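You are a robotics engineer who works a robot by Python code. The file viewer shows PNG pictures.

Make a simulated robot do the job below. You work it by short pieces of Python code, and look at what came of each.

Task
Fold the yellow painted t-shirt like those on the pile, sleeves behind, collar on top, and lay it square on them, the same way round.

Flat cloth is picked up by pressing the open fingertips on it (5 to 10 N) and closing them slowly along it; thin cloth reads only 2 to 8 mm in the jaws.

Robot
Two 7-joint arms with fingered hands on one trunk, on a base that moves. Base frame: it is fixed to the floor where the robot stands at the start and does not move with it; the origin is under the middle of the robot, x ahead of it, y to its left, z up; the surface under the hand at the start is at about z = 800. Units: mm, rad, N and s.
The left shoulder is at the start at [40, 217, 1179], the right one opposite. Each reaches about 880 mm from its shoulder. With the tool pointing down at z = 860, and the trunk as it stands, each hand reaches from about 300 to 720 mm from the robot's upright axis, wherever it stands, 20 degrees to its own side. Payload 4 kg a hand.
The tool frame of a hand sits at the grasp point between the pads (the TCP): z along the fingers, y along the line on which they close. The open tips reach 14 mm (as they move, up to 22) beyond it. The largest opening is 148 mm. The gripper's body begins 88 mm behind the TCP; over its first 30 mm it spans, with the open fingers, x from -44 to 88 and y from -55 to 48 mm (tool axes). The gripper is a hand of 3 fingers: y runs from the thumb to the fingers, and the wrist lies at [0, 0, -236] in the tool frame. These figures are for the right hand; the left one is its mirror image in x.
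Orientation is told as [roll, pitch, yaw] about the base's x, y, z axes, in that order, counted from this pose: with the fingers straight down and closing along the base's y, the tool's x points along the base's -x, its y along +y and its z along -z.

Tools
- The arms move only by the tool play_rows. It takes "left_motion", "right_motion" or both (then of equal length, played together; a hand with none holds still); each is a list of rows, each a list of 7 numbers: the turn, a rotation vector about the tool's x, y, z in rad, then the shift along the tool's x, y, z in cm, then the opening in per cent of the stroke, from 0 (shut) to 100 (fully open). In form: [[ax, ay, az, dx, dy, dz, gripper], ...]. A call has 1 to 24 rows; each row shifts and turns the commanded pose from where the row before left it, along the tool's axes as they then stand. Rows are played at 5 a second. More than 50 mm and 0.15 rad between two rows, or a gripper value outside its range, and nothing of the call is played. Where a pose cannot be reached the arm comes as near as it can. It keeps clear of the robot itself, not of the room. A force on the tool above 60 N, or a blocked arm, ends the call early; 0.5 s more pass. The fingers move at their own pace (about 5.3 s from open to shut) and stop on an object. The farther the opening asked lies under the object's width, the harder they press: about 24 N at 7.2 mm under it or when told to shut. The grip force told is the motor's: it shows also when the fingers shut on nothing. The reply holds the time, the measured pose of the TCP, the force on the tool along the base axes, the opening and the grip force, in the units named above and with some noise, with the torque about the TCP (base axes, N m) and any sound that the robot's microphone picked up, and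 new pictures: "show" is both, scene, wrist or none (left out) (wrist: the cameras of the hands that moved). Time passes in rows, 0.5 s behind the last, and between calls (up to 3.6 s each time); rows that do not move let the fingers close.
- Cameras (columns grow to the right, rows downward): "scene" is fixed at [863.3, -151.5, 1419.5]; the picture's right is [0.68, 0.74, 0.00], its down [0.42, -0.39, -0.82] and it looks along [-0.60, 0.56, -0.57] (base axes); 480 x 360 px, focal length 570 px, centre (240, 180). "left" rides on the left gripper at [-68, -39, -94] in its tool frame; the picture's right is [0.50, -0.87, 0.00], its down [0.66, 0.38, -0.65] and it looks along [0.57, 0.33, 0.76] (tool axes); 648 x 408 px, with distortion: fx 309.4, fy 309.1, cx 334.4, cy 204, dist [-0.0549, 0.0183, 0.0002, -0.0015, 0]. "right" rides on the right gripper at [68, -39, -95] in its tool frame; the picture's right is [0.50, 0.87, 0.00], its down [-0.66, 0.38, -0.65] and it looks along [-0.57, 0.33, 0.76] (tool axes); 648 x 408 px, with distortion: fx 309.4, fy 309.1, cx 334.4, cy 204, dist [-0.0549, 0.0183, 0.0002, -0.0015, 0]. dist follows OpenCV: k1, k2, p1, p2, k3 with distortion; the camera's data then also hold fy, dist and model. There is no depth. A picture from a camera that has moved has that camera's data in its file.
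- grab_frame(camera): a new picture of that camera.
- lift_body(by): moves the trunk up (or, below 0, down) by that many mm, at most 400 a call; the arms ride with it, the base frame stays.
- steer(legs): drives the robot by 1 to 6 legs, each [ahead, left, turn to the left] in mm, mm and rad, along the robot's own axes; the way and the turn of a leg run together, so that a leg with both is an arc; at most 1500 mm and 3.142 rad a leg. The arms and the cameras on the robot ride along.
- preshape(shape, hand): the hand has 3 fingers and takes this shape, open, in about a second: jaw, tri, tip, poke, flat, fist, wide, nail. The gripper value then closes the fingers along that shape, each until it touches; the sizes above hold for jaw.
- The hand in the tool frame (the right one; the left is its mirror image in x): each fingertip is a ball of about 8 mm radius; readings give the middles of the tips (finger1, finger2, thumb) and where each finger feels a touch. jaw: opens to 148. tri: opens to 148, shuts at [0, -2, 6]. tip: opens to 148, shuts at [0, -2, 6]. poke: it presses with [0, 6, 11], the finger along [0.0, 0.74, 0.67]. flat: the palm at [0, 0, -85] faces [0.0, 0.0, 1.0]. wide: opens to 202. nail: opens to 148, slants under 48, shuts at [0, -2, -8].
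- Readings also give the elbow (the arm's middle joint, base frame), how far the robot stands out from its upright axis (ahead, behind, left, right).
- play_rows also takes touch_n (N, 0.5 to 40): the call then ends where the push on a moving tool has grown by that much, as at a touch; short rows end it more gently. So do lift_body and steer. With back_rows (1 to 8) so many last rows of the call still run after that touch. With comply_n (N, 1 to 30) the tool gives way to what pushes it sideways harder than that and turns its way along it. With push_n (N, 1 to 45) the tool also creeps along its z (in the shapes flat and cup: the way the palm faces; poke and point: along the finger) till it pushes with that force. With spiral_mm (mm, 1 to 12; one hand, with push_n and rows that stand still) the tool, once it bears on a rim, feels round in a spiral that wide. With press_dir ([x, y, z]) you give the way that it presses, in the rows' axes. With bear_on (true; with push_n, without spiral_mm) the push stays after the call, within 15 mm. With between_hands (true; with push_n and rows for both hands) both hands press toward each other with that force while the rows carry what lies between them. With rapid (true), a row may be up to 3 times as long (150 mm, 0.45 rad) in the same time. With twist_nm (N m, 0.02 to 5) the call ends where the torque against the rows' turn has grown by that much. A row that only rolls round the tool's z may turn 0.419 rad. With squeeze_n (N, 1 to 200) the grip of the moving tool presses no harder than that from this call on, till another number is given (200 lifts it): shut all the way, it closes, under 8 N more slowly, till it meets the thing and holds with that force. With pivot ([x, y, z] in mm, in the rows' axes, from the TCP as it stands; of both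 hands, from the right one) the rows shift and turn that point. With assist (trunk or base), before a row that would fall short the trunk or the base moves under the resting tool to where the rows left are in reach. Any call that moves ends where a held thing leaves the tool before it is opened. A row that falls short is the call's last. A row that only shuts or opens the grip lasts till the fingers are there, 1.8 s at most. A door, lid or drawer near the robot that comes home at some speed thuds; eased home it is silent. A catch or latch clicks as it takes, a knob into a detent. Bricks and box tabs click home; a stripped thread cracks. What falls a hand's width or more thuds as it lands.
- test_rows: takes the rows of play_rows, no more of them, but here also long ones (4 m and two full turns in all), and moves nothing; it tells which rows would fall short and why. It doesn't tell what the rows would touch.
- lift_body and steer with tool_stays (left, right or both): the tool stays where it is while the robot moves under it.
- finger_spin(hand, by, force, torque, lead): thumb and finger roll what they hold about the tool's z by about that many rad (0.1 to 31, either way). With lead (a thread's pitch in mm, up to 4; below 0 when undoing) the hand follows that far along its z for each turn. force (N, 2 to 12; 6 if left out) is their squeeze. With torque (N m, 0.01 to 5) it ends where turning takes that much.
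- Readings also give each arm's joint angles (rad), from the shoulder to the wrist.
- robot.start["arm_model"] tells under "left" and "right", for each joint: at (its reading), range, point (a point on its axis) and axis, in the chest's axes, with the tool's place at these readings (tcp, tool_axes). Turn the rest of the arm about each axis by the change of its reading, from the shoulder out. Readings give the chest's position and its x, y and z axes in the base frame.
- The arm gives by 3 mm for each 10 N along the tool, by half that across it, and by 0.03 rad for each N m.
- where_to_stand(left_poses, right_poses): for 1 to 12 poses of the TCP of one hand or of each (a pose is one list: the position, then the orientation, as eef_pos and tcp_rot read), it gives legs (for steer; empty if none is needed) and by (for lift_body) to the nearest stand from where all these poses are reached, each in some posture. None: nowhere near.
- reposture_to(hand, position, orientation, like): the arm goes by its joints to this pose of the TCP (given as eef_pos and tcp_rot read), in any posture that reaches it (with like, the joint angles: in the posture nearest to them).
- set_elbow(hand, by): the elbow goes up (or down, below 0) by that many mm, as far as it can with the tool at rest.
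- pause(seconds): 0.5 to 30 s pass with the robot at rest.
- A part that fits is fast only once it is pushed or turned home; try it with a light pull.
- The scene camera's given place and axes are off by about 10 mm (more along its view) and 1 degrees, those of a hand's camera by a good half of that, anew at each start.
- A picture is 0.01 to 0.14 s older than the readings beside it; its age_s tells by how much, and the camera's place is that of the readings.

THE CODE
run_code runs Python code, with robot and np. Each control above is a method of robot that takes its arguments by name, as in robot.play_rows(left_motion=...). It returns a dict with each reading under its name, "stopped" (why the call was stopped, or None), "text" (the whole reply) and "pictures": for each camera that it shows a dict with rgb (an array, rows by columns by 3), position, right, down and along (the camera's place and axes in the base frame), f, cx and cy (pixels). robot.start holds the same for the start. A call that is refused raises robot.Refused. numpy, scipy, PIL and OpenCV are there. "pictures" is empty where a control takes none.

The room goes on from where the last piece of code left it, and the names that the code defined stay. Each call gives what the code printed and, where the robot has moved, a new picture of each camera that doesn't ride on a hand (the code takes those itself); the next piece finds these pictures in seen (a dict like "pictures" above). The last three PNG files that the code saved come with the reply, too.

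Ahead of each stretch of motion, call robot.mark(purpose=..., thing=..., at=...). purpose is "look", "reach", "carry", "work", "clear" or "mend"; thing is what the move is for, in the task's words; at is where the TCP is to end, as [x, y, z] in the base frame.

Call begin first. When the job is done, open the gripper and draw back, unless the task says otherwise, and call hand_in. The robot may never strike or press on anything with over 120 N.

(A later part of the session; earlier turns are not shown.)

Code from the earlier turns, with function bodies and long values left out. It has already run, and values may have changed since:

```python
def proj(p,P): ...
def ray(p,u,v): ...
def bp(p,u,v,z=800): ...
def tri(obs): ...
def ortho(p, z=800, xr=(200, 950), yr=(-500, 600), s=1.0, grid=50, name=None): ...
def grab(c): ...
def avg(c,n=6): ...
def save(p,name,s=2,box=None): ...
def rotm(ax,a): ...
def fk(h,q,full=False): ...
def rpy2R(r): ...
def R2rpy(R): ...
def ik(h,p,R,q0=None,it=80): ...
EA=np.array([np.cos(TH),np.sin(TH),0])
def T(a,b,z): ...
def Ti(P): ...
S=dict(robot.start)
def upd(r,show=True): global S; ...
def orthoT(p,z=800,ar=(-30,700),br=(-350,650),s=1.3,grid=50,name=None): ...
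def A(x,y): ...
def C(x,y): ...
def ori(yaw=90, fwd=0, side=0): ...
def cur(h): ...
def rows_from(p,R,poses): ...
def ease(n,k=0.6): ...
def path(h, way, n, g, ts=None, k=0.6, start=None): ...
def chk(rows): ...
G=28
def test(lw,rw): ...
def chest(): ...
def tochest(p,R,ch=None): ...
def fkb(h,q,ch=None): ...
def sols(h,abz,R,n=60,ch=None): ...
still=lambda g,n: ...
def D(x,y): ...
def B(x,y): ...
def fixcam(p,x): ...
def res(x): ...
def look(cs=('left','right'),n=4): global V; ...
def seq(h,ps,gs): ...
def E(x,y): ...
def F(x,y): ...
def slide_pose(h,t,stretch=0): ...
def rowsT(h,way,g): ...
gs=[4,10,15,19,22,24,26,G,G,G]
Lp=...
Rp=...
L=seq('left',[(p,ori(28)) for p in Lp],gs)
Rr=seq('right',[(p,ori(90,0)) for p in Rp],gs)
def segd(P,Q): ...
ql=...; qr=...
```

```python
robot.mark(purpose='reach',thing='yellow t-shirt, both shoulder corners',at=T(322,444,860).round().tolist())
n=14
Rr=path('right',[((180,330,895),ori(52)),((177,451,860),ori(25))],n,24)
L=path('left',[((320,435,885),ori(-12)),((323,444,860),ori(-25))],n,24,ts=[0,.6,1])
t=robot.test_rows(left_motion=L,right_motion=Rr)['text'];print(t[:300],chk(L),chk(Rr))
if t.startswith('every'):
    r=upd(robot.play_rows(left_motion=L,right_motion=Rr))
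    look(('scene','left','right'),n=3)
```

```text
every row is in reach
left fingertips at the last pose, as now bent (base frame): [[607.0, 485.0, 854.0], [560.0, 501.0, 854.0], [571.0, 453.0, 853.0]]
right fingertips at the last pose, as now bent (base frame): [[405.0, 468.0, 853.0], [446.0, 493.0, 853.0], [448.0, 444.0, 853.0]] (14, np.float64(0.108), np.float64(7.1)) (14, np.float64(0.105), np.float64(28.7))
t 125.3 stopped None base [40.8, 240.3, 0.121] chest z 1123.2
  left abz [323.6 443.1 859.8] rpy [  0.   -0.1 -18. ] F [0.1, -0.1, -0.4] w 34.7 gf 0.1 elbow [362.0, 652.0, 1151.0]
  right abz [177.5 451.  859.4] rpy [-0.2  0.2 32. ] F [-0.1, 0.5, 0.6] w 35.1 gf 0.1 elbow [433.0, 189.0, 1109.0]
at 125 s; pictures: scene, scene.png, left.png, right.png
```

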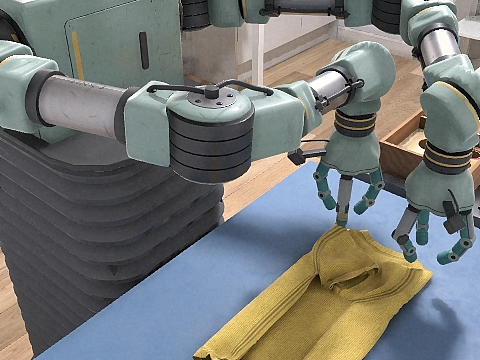

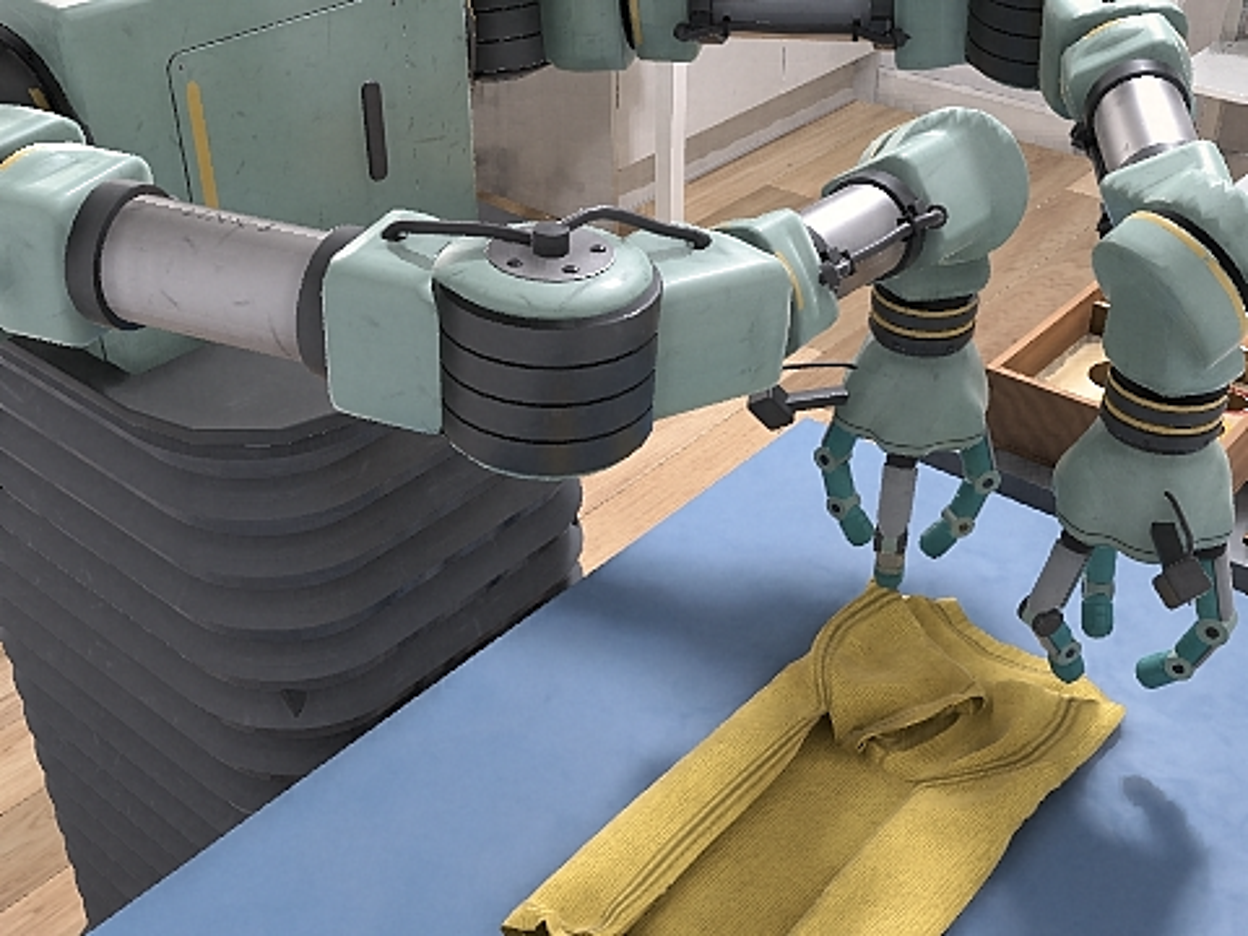

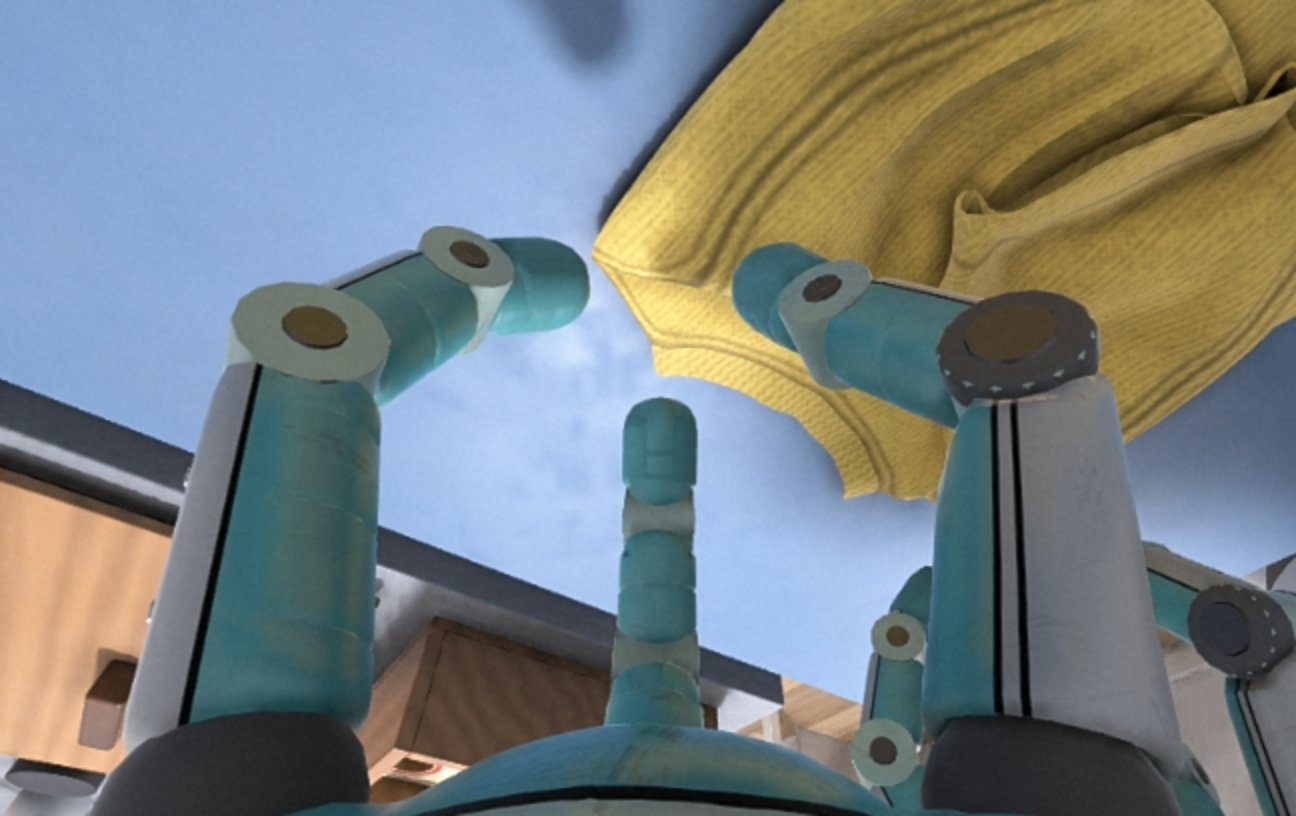

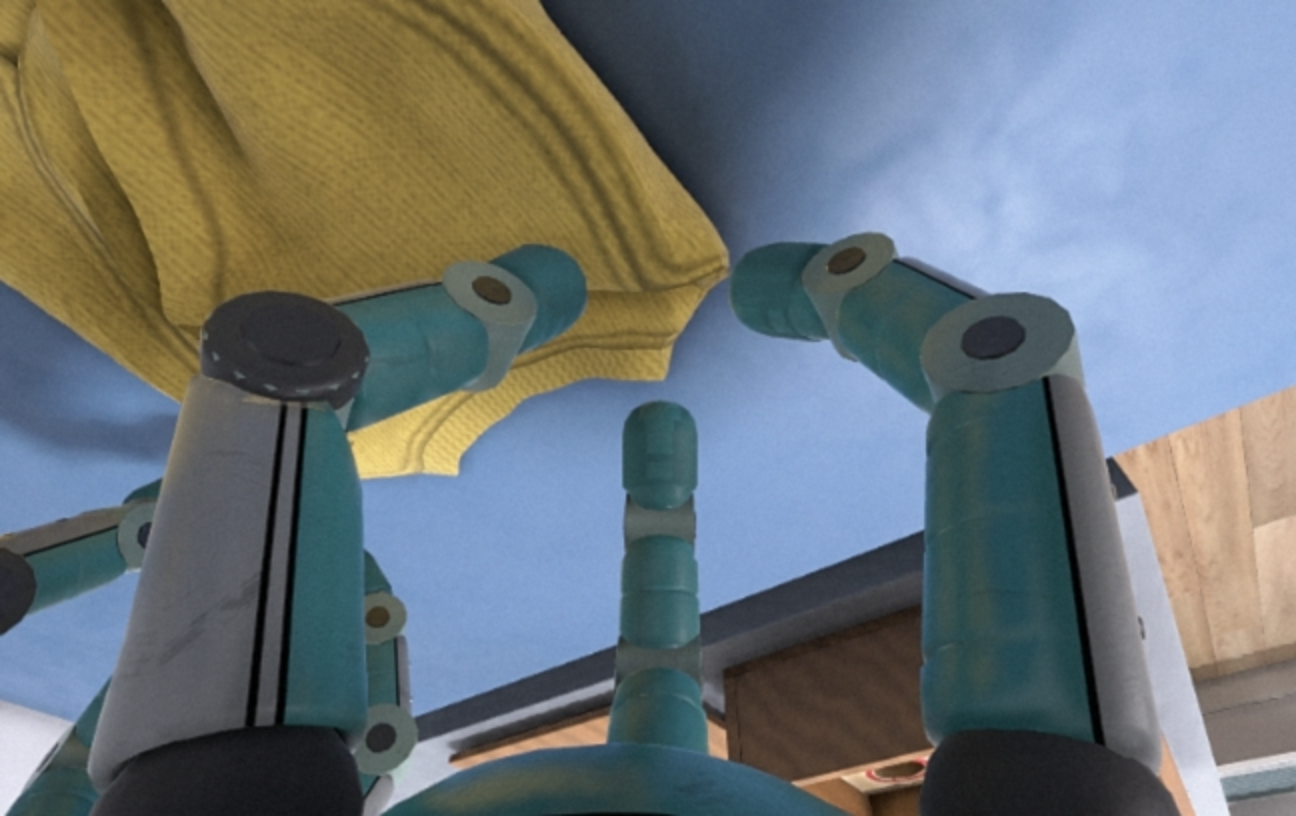

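```python
for k,obs_ in {'near corner':[(V['right'],*C(727,266)),(V['scene'],*D(871,584))],
 'far corner':[(V['left'],*C(593,253)),(V['scene'],*D(1124,708))],
 'near tip':[(V['right'],*C(666,379)),(V['left'],*C(845,498)),(V['scene'],*D(955,599))],
 'far tip':[(V['right'],*C(458,475)),(V['left'],*C(657,375))]}.items():
    X,e=tri(obs_);print(k,Ti(X).round(1),e)
orthoT(V['right'],z=810,ar=(130,370),br=(340,520),s=4,grid=10,name='a.png')
orthoT(V['left'],z=808,ar=(130,370),br=(340,520),s=4,grid=10,name='b.png')
```

```text
near corner [162.9 458.6 814.8] [array([ 0.4, -7.1]), array([ 1.8, -1. ])]
far corner [339.4 452.5 813. ] [array([2. , 0.8]), array([0.7, 0.3])]
near tip [205.3 490.1 802.9] [array([-0.5, -1.1]), array([-0.4,  0.3]), array([ 0. , -0.2])]
far tip [298.4 484.4 800.5] [array([-0.1, -0.2]), array([-0.1,  0.2])]
at 125 s; pictures: a.png, b.png
```

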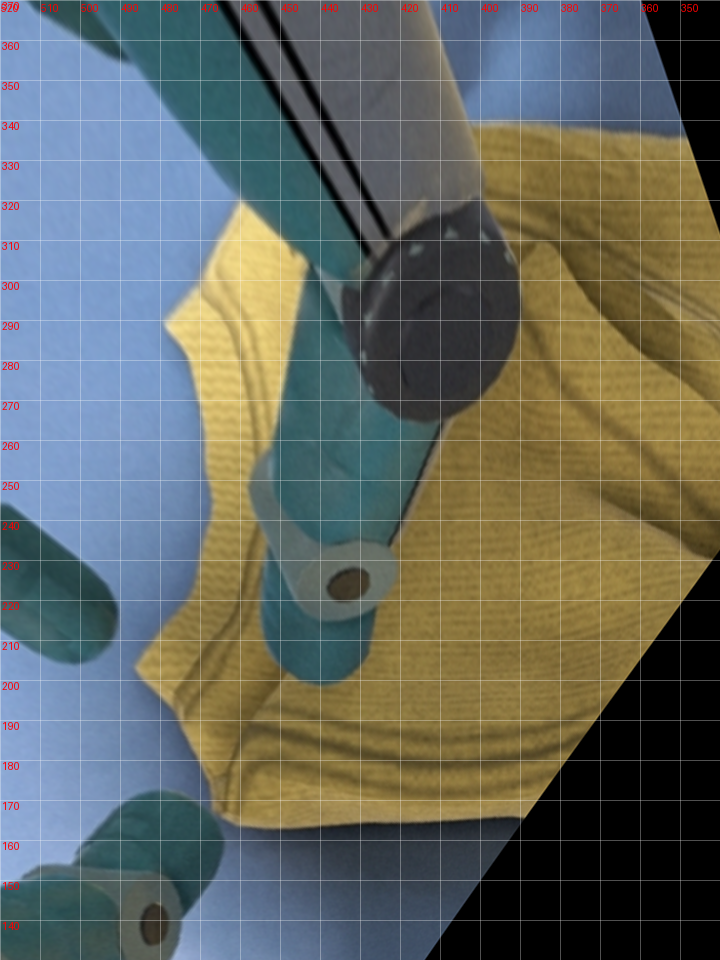

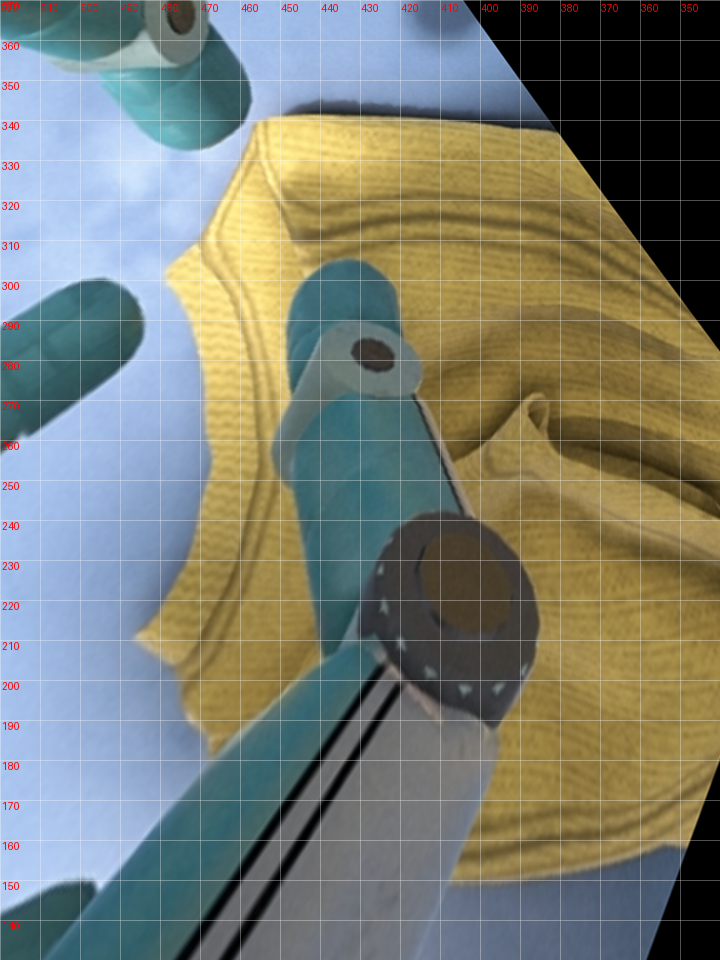

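```python
n=5
Rr=path('right',[((180,452,823),ori(25))],n,24)
L=path('left',[((323,446,823),ori(-25))],n,24)
r=upd(robot.play_rows(left_motion=L,right_motion=Rr))
robot.mark(purpose='work',thing='yellow t-shirt, pinch both shoulders',at=T(318,446,815).round().tolist())
r=upd(robot.play_rows(left_motion=still(24,6),right_motion=still(24,6),push_n=6))
gs=list(np.r_[np.linspace(24,0,10)[1:],0,0])
def closing(h,da,gs,nm=9):
    p,R=cur(h); return rows_from(p,R,[(p+EA*da*min(1,(i+1)/nm),R,g) for i,g in enumerate(gs)])
r=upd(robot.play_rows(left_motion=closing('left',-5,gs),right_motion=closing('right',5,gs),push_n=6))
print(r['left_fingertips'],r['right_fingertips'])
look(('scene','left','right'),n=2)
```

```text
t 126.8 stopped None base [40.8, 240.3, 0.121] chest z 1123.2
  left abz [323.5 446.3 823.2] rpy [  0.   -0.1 -18. ] F [0.3, -0.2, 0.1] w 34.7 gf 0.1 elbow [363.0, 653.0, 1128.0]
  right abz [179.5 451.7 823.1] rpy [-0.3  0.2 32. ] F [-0.7, -0.3, 1.0] w 35.1 gf 0.0 elbow [430.0, 191.0, 1085.0]
t 128.5 stopped None base [40.7, 240.3, 0.121] chest z 1123.2
  left abz [323.1 445.9 817.1] rpy [ -0.3  -0.2 -18. ] F [-0.6, -0.5, 6.3] w 34.7 gf 0.0 elbow [364.0, 652.0, 1123.0]
  right abz [179.9 451.4 817.8] rpy [-0.4  0.1 32. ] F [-0.8, -0.4, 3.5] w 36.1 gf 0.0 elbow [429.0, 191.0, 1082.0]
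t 133.7 stopped None base [40.8, 240.3, 0.121] chest z 1123.2
  left abz [318.7 445.8 814. ] rpy [ -0.1  -0.3 -17.9] F [1.5, -0.8, 6.6] w 17.5 gf 24.3 elbow [362.0, 655.0, 1122.0]
  right abz [184.4 451.6 815.2] rpy [ 0.   0.  31.9] F [-0.1, -1.5, 5.5] w 14.8 gf 24.0 elbow [429.0, 191.0, 1080.0]
[[-10.7, 5.0, 3.1], [6.2, 4.7, 2.5], [-0.9, -9.9, 1.6]] [[7.8, 5.3, 2.7], [-7.7, 5.6, 2.8], [0.2, -9.0, 2.6]]
at 134 s; pictures: scene, scene.png, left.png, right.png
```

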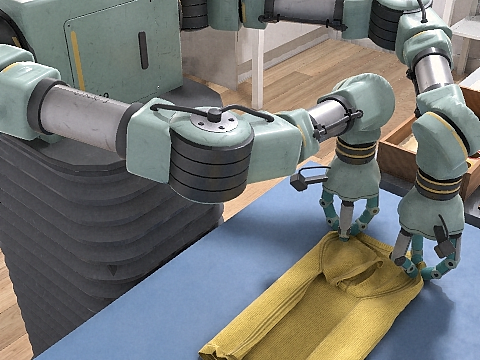

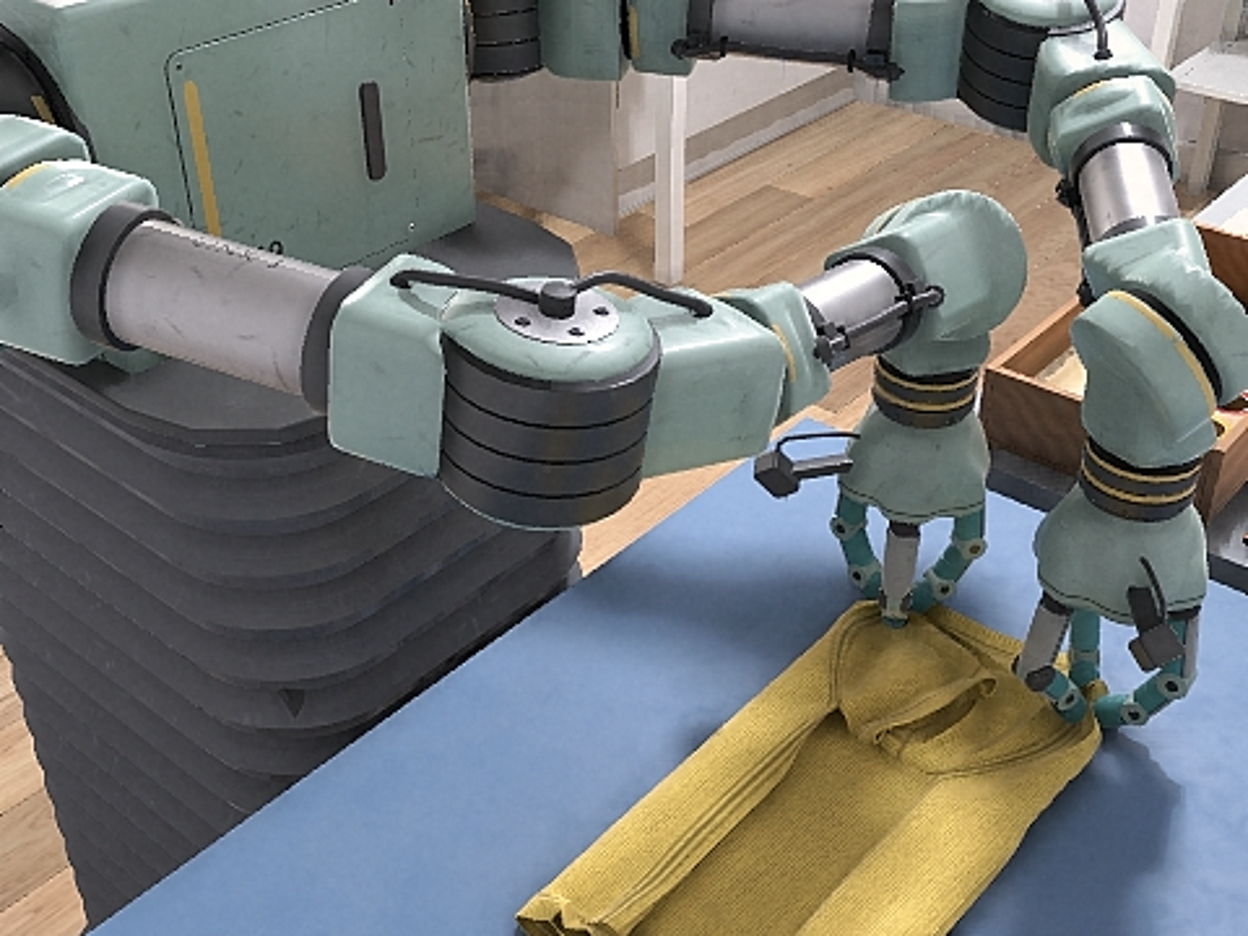

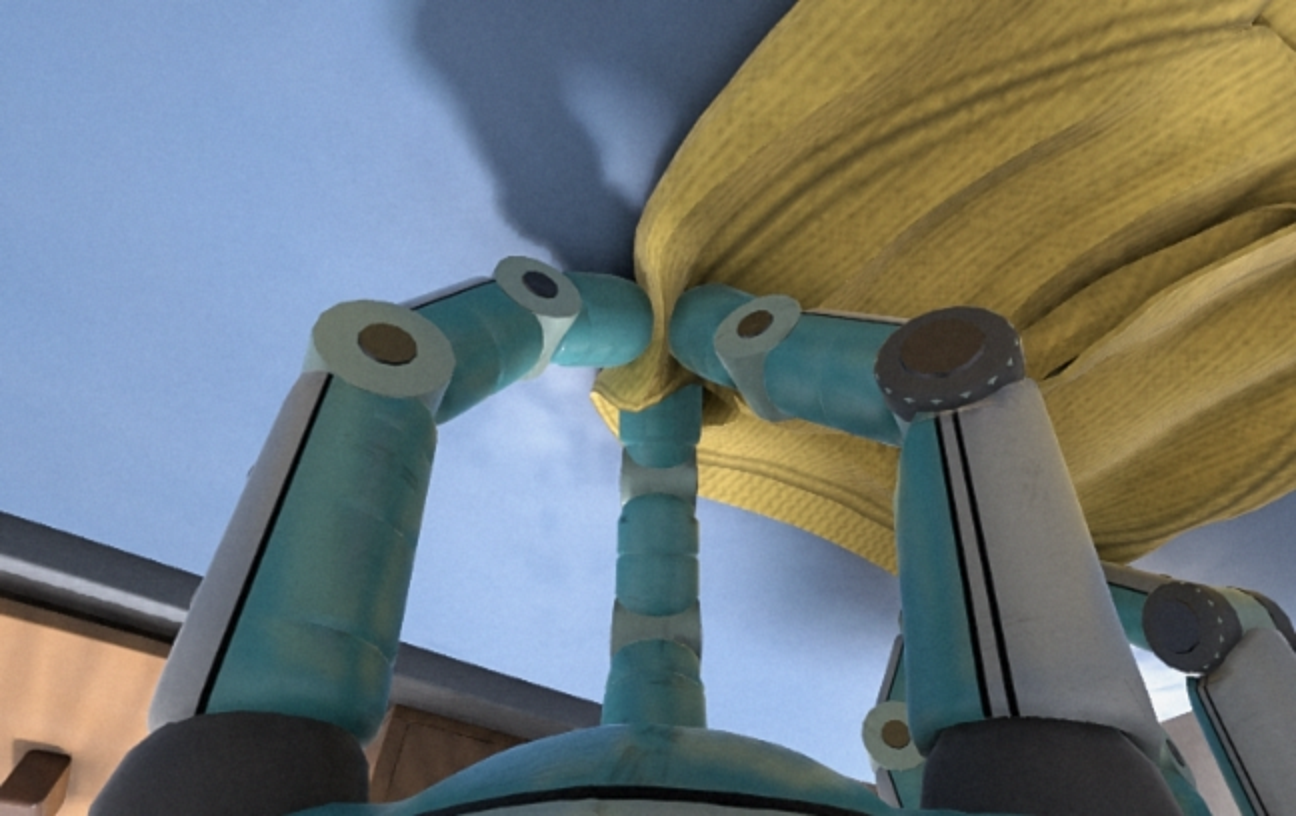

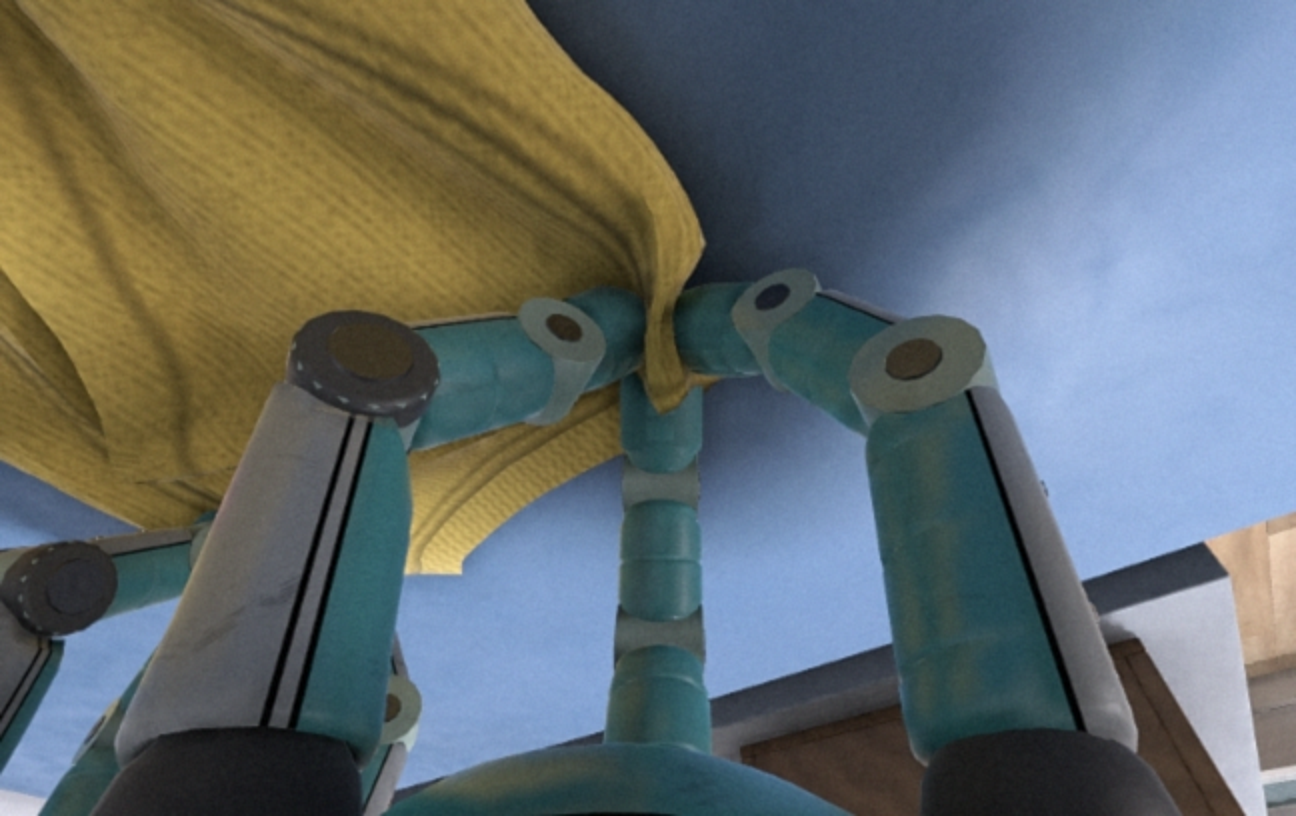

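```python
robot.mark(purpose='work',thing='yellow t-shirt, fold the collar half over onto the hem',at=T(318,185,840).round().tolist())
n=24
ts=[0,.12,.3,.5,.75,1]
Rr=path('right',[((185,432,858),ori(25,0,1)),((185,380,912),ori(25,1,3)),((185,308,945),ori(25,2,6)),((185,236,905),ori(25,2,6)),((185,190,843),ori(25,2,5))],n,0,ts=ts)
L=path('left',[((318,428,858),ori(-25)),((318,378,912),ori(-25)),((318,308,945),ori(-25,0,-1)),((318,240,905),ori(-25,0,-2)),((318,196,843),ori(-25,0,-2))],n,0,ts=ts)
t=robot.test_rows(left_motion=L,right_motion=Rr)['text'];print(t[:300],chk(L),chk(Rr))
if t.startswith('every'):
    r=upd(robot.play_rows(left_motion=L,right_motion=Rr))
    look(('scene','left','right'),n=3)
```

```text
every row is in reach
left fingertips at the last pose, as now bent (base frame): [[614.0, 235.0, 836.0], [597.0, 240.0, 836.0], [600.0, 224.0, 837.0]]
right fingertips at the last pose, as now bent (base frame): [[463.0, 212.0, 837.0], [477.0, 220.0, 839.0], [477.0, 204.0, 837.0]] (24, np.float64(0.005), np.float64(22.2)) (24, np.float64(0.015), np.float64(22.6))
t 139.8 stopped None base [40.8, 240.3, 0.121] chest z 1123.2
  left abz [317.4 196.4 839.2] rpy [ -1.5  -0.5 -17.9] F [0.3, 0.2, 0.1] w 17.2 gf 23.8 elbow [416.0, 447.0, 1125.0]
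  right abz [185.5 189.6 840.3] rpy [ 3.7 -4.  31.8] F [-0.9, -0.4, 1.7] w 14.6 gf 24.1 elbow [445.0, -89.0, 1088.0]
at 140 s; pictures: scene, scene.png, left.png, right.png
```

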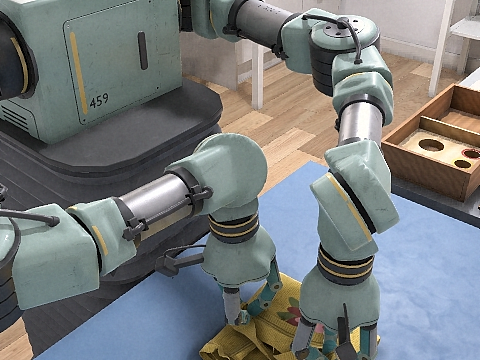

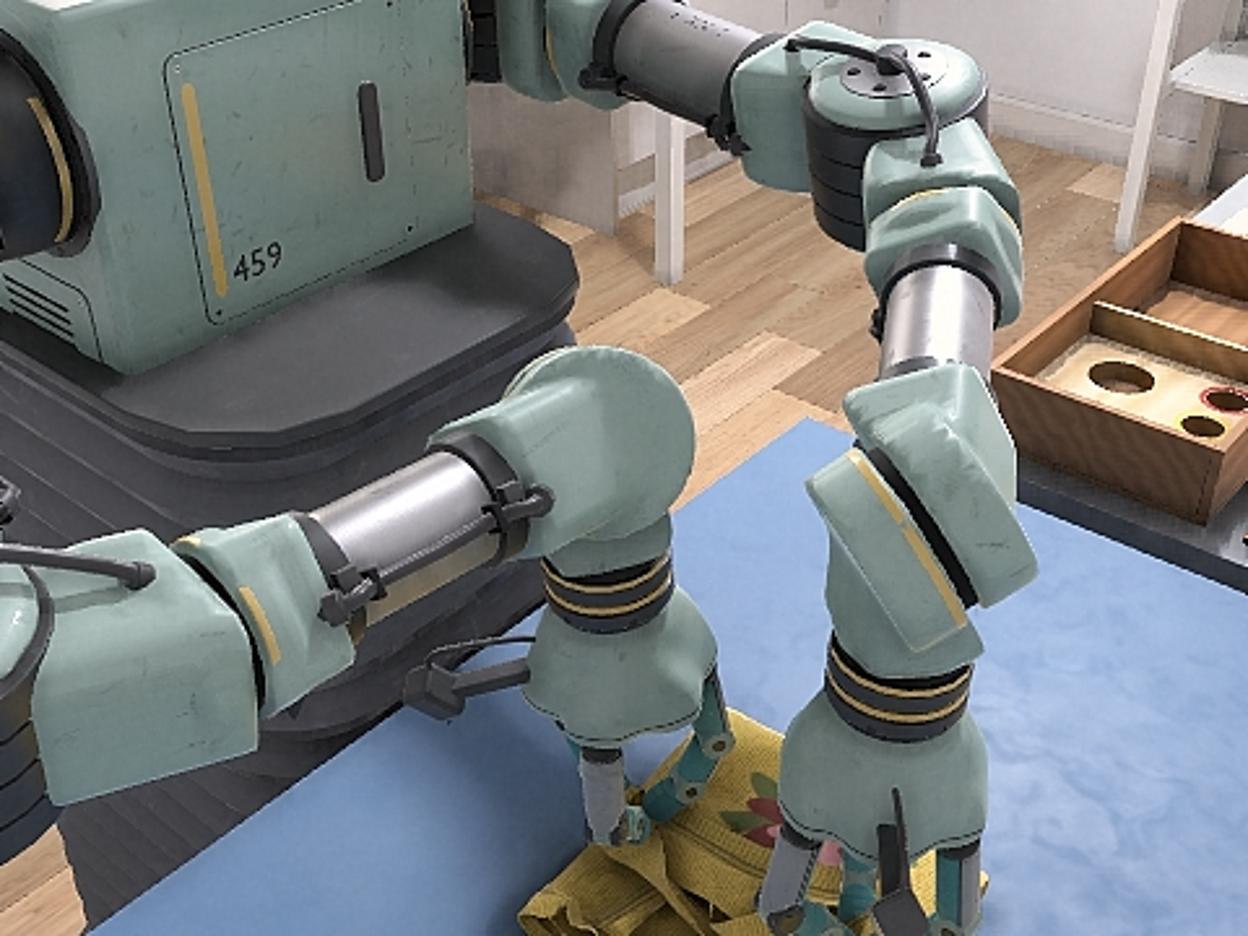

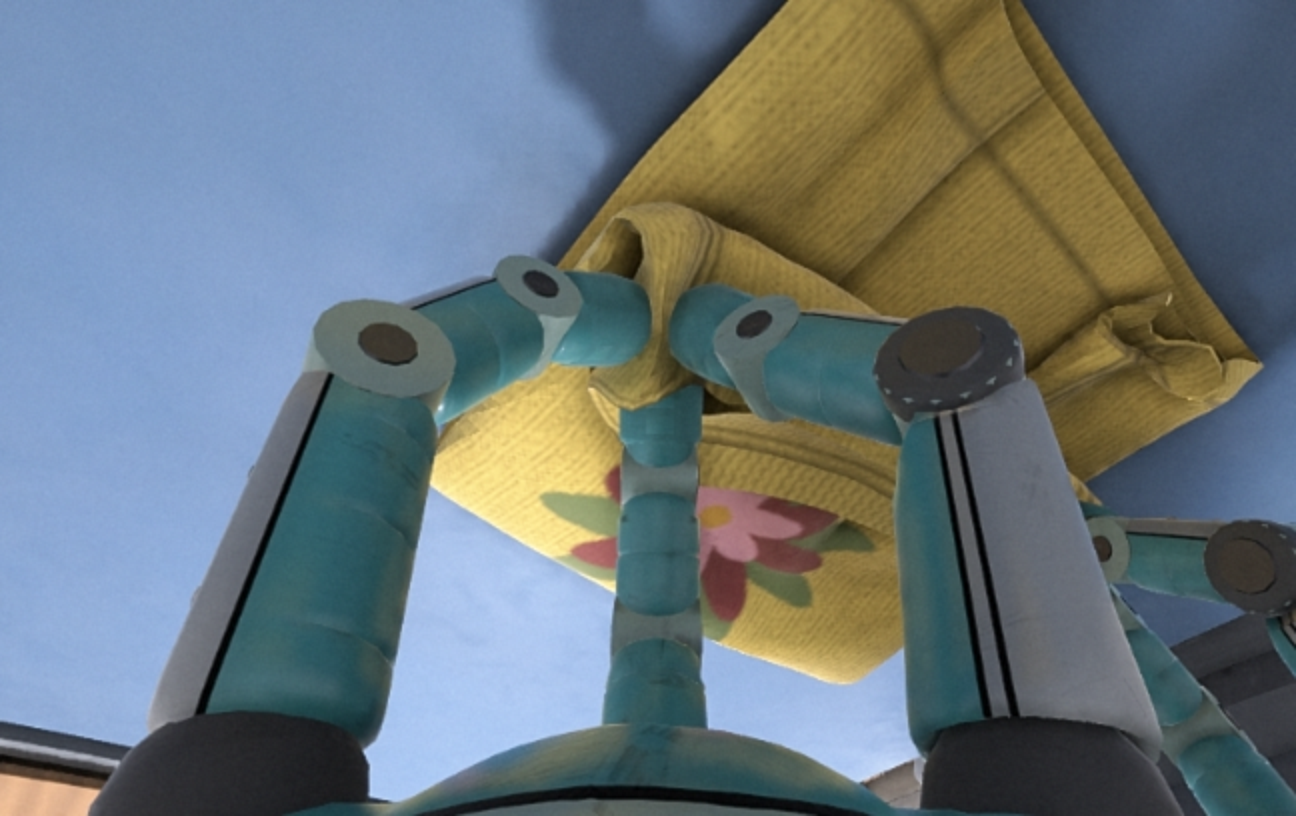

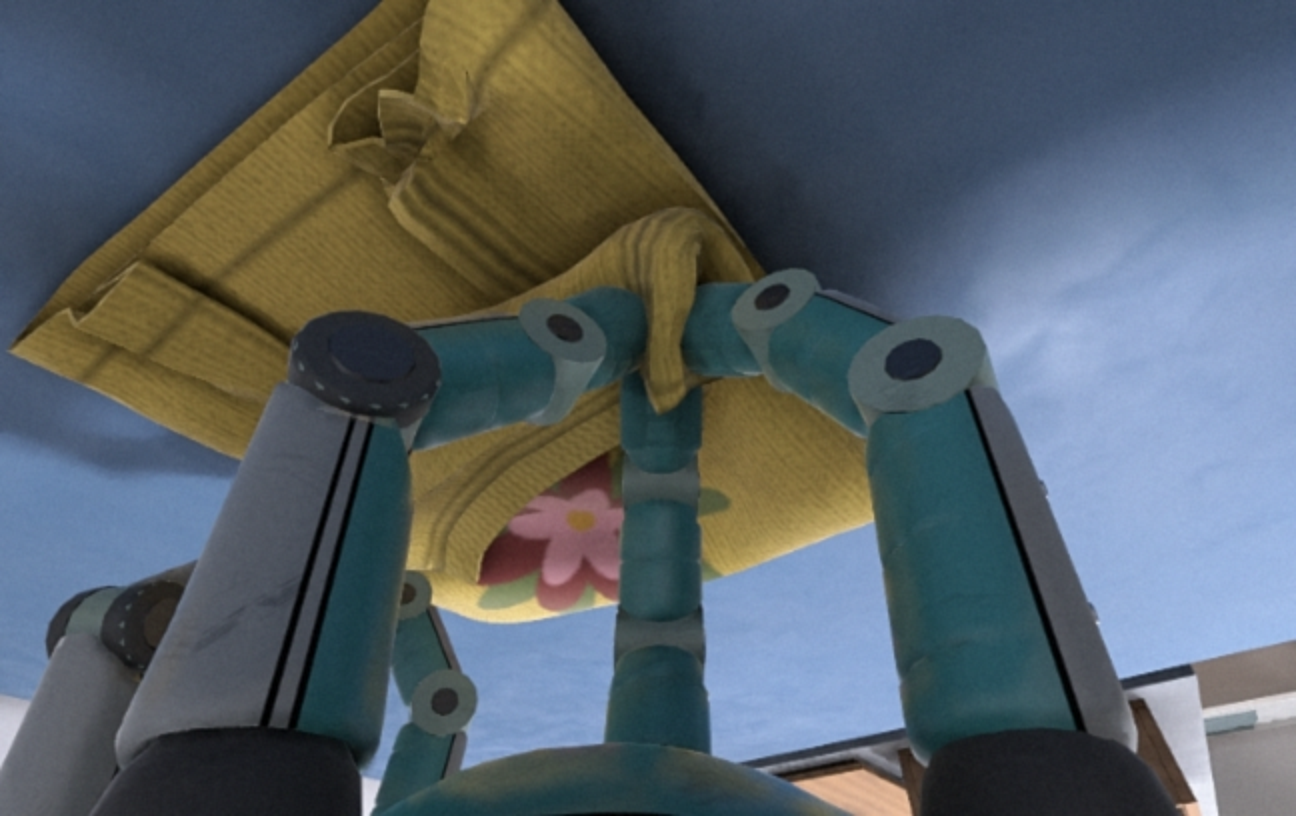

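```python
for k,obs_ in {'hem near':[(V['left'],*C(1263,363)),(V['scene'],*D(517,915))],
 'fold near corner':[(V['left'],*C(842,684)),(V['right'],*C(885,515)),(V['scene'],*D(728,708))],
 'flower':[(V['left'],*C(715,516)),(V['right'],*C(581,519))]}.items():
    X,e=tri(obs_);print(k,Ti(X).round(1),e)
print('hem far',Ti(bp(V['right'],*C(10,350),805)).round(),'hem',Ti(bp(V['right'],*C(385,0),802)).round())
orthoT(V['right'],z=815,ar=(130,370),br=(80,380),s=3,grid=25,name='a.png')
orthoT(V['left'],z=815,ar=(130,370),br=(80,380),s=3,grid=25,name='b.png')
for f,sd in [(0,25),(15,35),(25,38),(30,42)]:
    print(f,sd,robot.test_rows(left_motion=rowsT('left',[((318,160,838),ori(-25,f,sd))],0),right_motion=rowsT('right',[((185,155,838),ori(25,f,sd))],0))['text'].split('left fingertips')[0])
```

```text
hem near [165.2 116.3 807.4] [array([0. , 0.1]), array([-0.1,  0. ])]
fold near corner [171.8 284.9 832.2] [array([-0.4,  1.4]), array([ 0.1, -0.6]), array([-0.2,  0.5])]
flower [261.5 248.2 816.6] [array([-0.3,  0.9]), array([-0.4, -0.7])]
hem far [346. 105. 805.] hem [194. 114. 802.]
0 25 left hand would fall short: row 1 (row 1: joint 2 at its end (1 is at the shoulder); short by 17.0 mm and 0.209 rad; no clear posture reaches the last pose from here; it does with the base 0.0 mm ahead and -200.0 to the left; it does with the tool turned by [-0.471, -0.227, -0.07] rad about the base axes; with assist the robot looks for a place from which the rows are in reach)

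15 35 left hand would fall short: row 1 (row 1: joint 2 at its end (1 is at the shoulder); short by 14.0 mm and 0.262 rad; no clear posture reaches the last pose from here; it does with the base 0.0 mm ahead and -100.0 to the left and the trunk moved by -150.0; with assist the robot looks for a place from which the rows are in reach)

25 38 left hand would fall short: row 1 (row 1: joint 2 at its end (1 is at the shoulder); short by 12.0 mm and 0.279 rad; no clear posture reaches the last pose from here; it does with the base 0.0 mm ahead and -100.0 to the left and the trunk moved by -150.0; with assist the robot looks for a place from which the rows are in reach)

30 42 left hand would fall short: row 1 (row 1: joint 2, 5 at its end (1 is at the shoulder); short by 13.0 mm and 0.314 rad; no clear posture reaches the last pose from here; it does with the base 141.0 mm ahead and -141.0 to the left; with assist the robot looks for a place from which the rows are in reach)
at 140 s; pictures: scene, a.png, b.png
```

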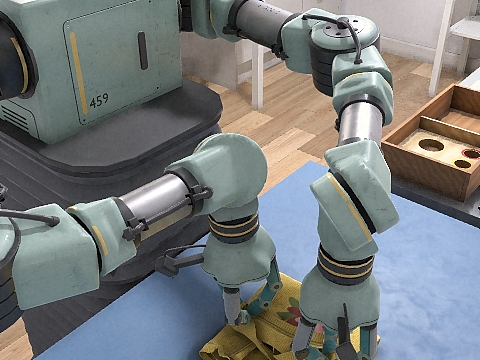

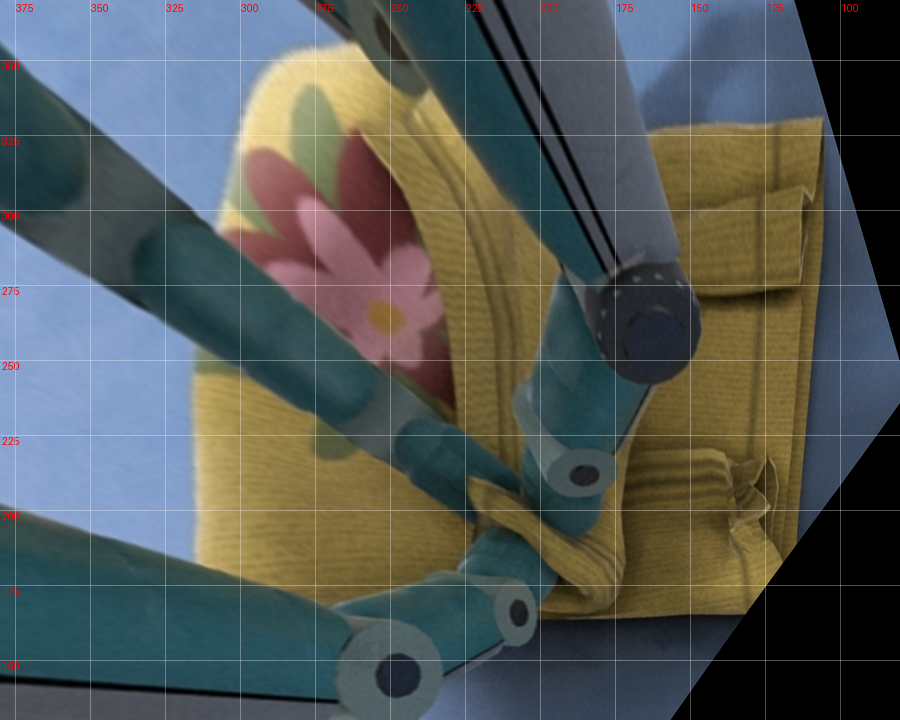

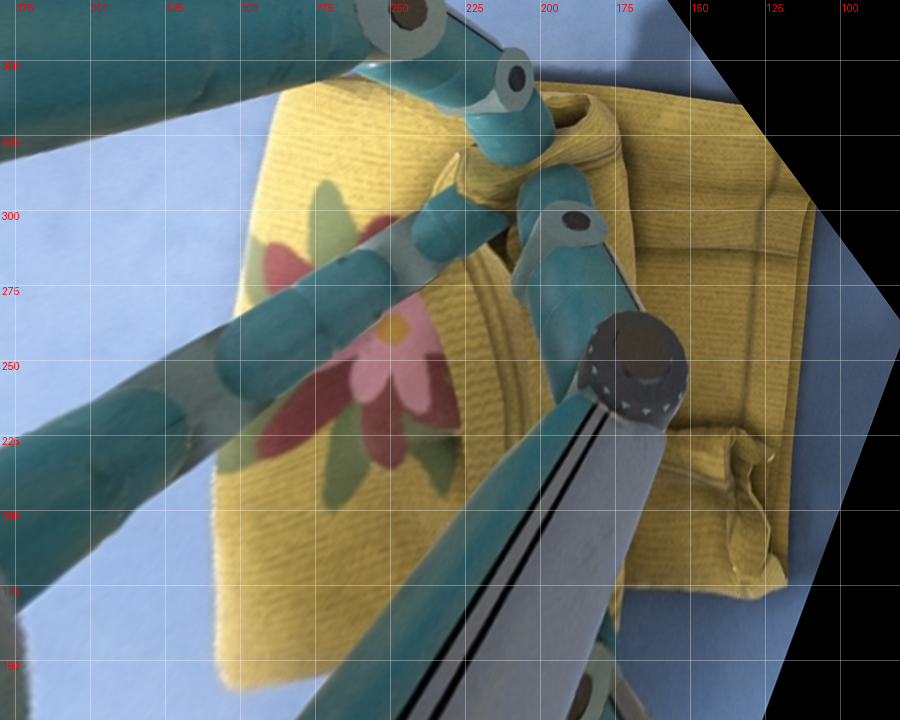

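```python
robot.mark(purpose='work',thing='yellow t-shirt, lay the collar down on the hem',at=T(318,160,850).round().tolist())
gs=[0,0,0,0,5,11,17,23,29,35,41,46,50,52,52,52]
bb=[-5,-12,-18,-22,-24,-26,-28,-30,-32,-33,-34,-34,-34,-34,-34,-34]
zz=[0,0,-1,-2,-3,-3,-3,-3,-2,0,3,7,11,14,16,16]
L=seq('left',[((318,194+b,840+z),ori(-25,0,-2+2*min(1,i/5))) for i,(b,z) in enumerate(zip(bb,zz))],gs)
Rr=seq('right',[((185,191+b,840+z),ori(25,2,5)) for b,z in zip(bb,zz)],gs)
t=robot.test_rows(left_motion=L,right_motion=Rr)['text'];print(t[:300],chk(L),chk(Rr))
if t.startswith('every'):
    r=upd(robot.play_rows(left_motion=L,right_motion=Rr))
    look(('scene','left','right'),n=2)
```

```text
every row is in reach
left fingertips at the last pose, as now bent (base frame): [[618.0, 199.0, 853.0], [603.0, 202.0, 854.0], [604.0, 188.0, 854.0]]
right fingertips at the last pose, as now bent (base frame): [[467.0, 179.0, 853.0], [480.0, 188.0, 854.0], [481.0, 172.0, 853.0]] (16, np.float64(0.008), np.float64(7.5)) (16, np.float64(0.002), np.float64(7.0))
t 143.3 stopped None base [40.8, 240.3, 0.121] chest z 1123.2
  left abz [316.7 160.  855.6] rpy [ -0.1   0.  -18.4] F [0.7, -0.1, -0.8] w 75.5 gf 0.1 elbow [410.0, 398.0, 1133.0]
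  right abz [185.2 157.4 856.6] rpy [ 3.7 -3.9 31.8] F [-0.4, -0.2, 0.1] w 75.5 gf 0.0 elbow [433.0, -119.0, 1100.0]
at 143 s; pictures: scene, scene.png, left.png, right.png
```

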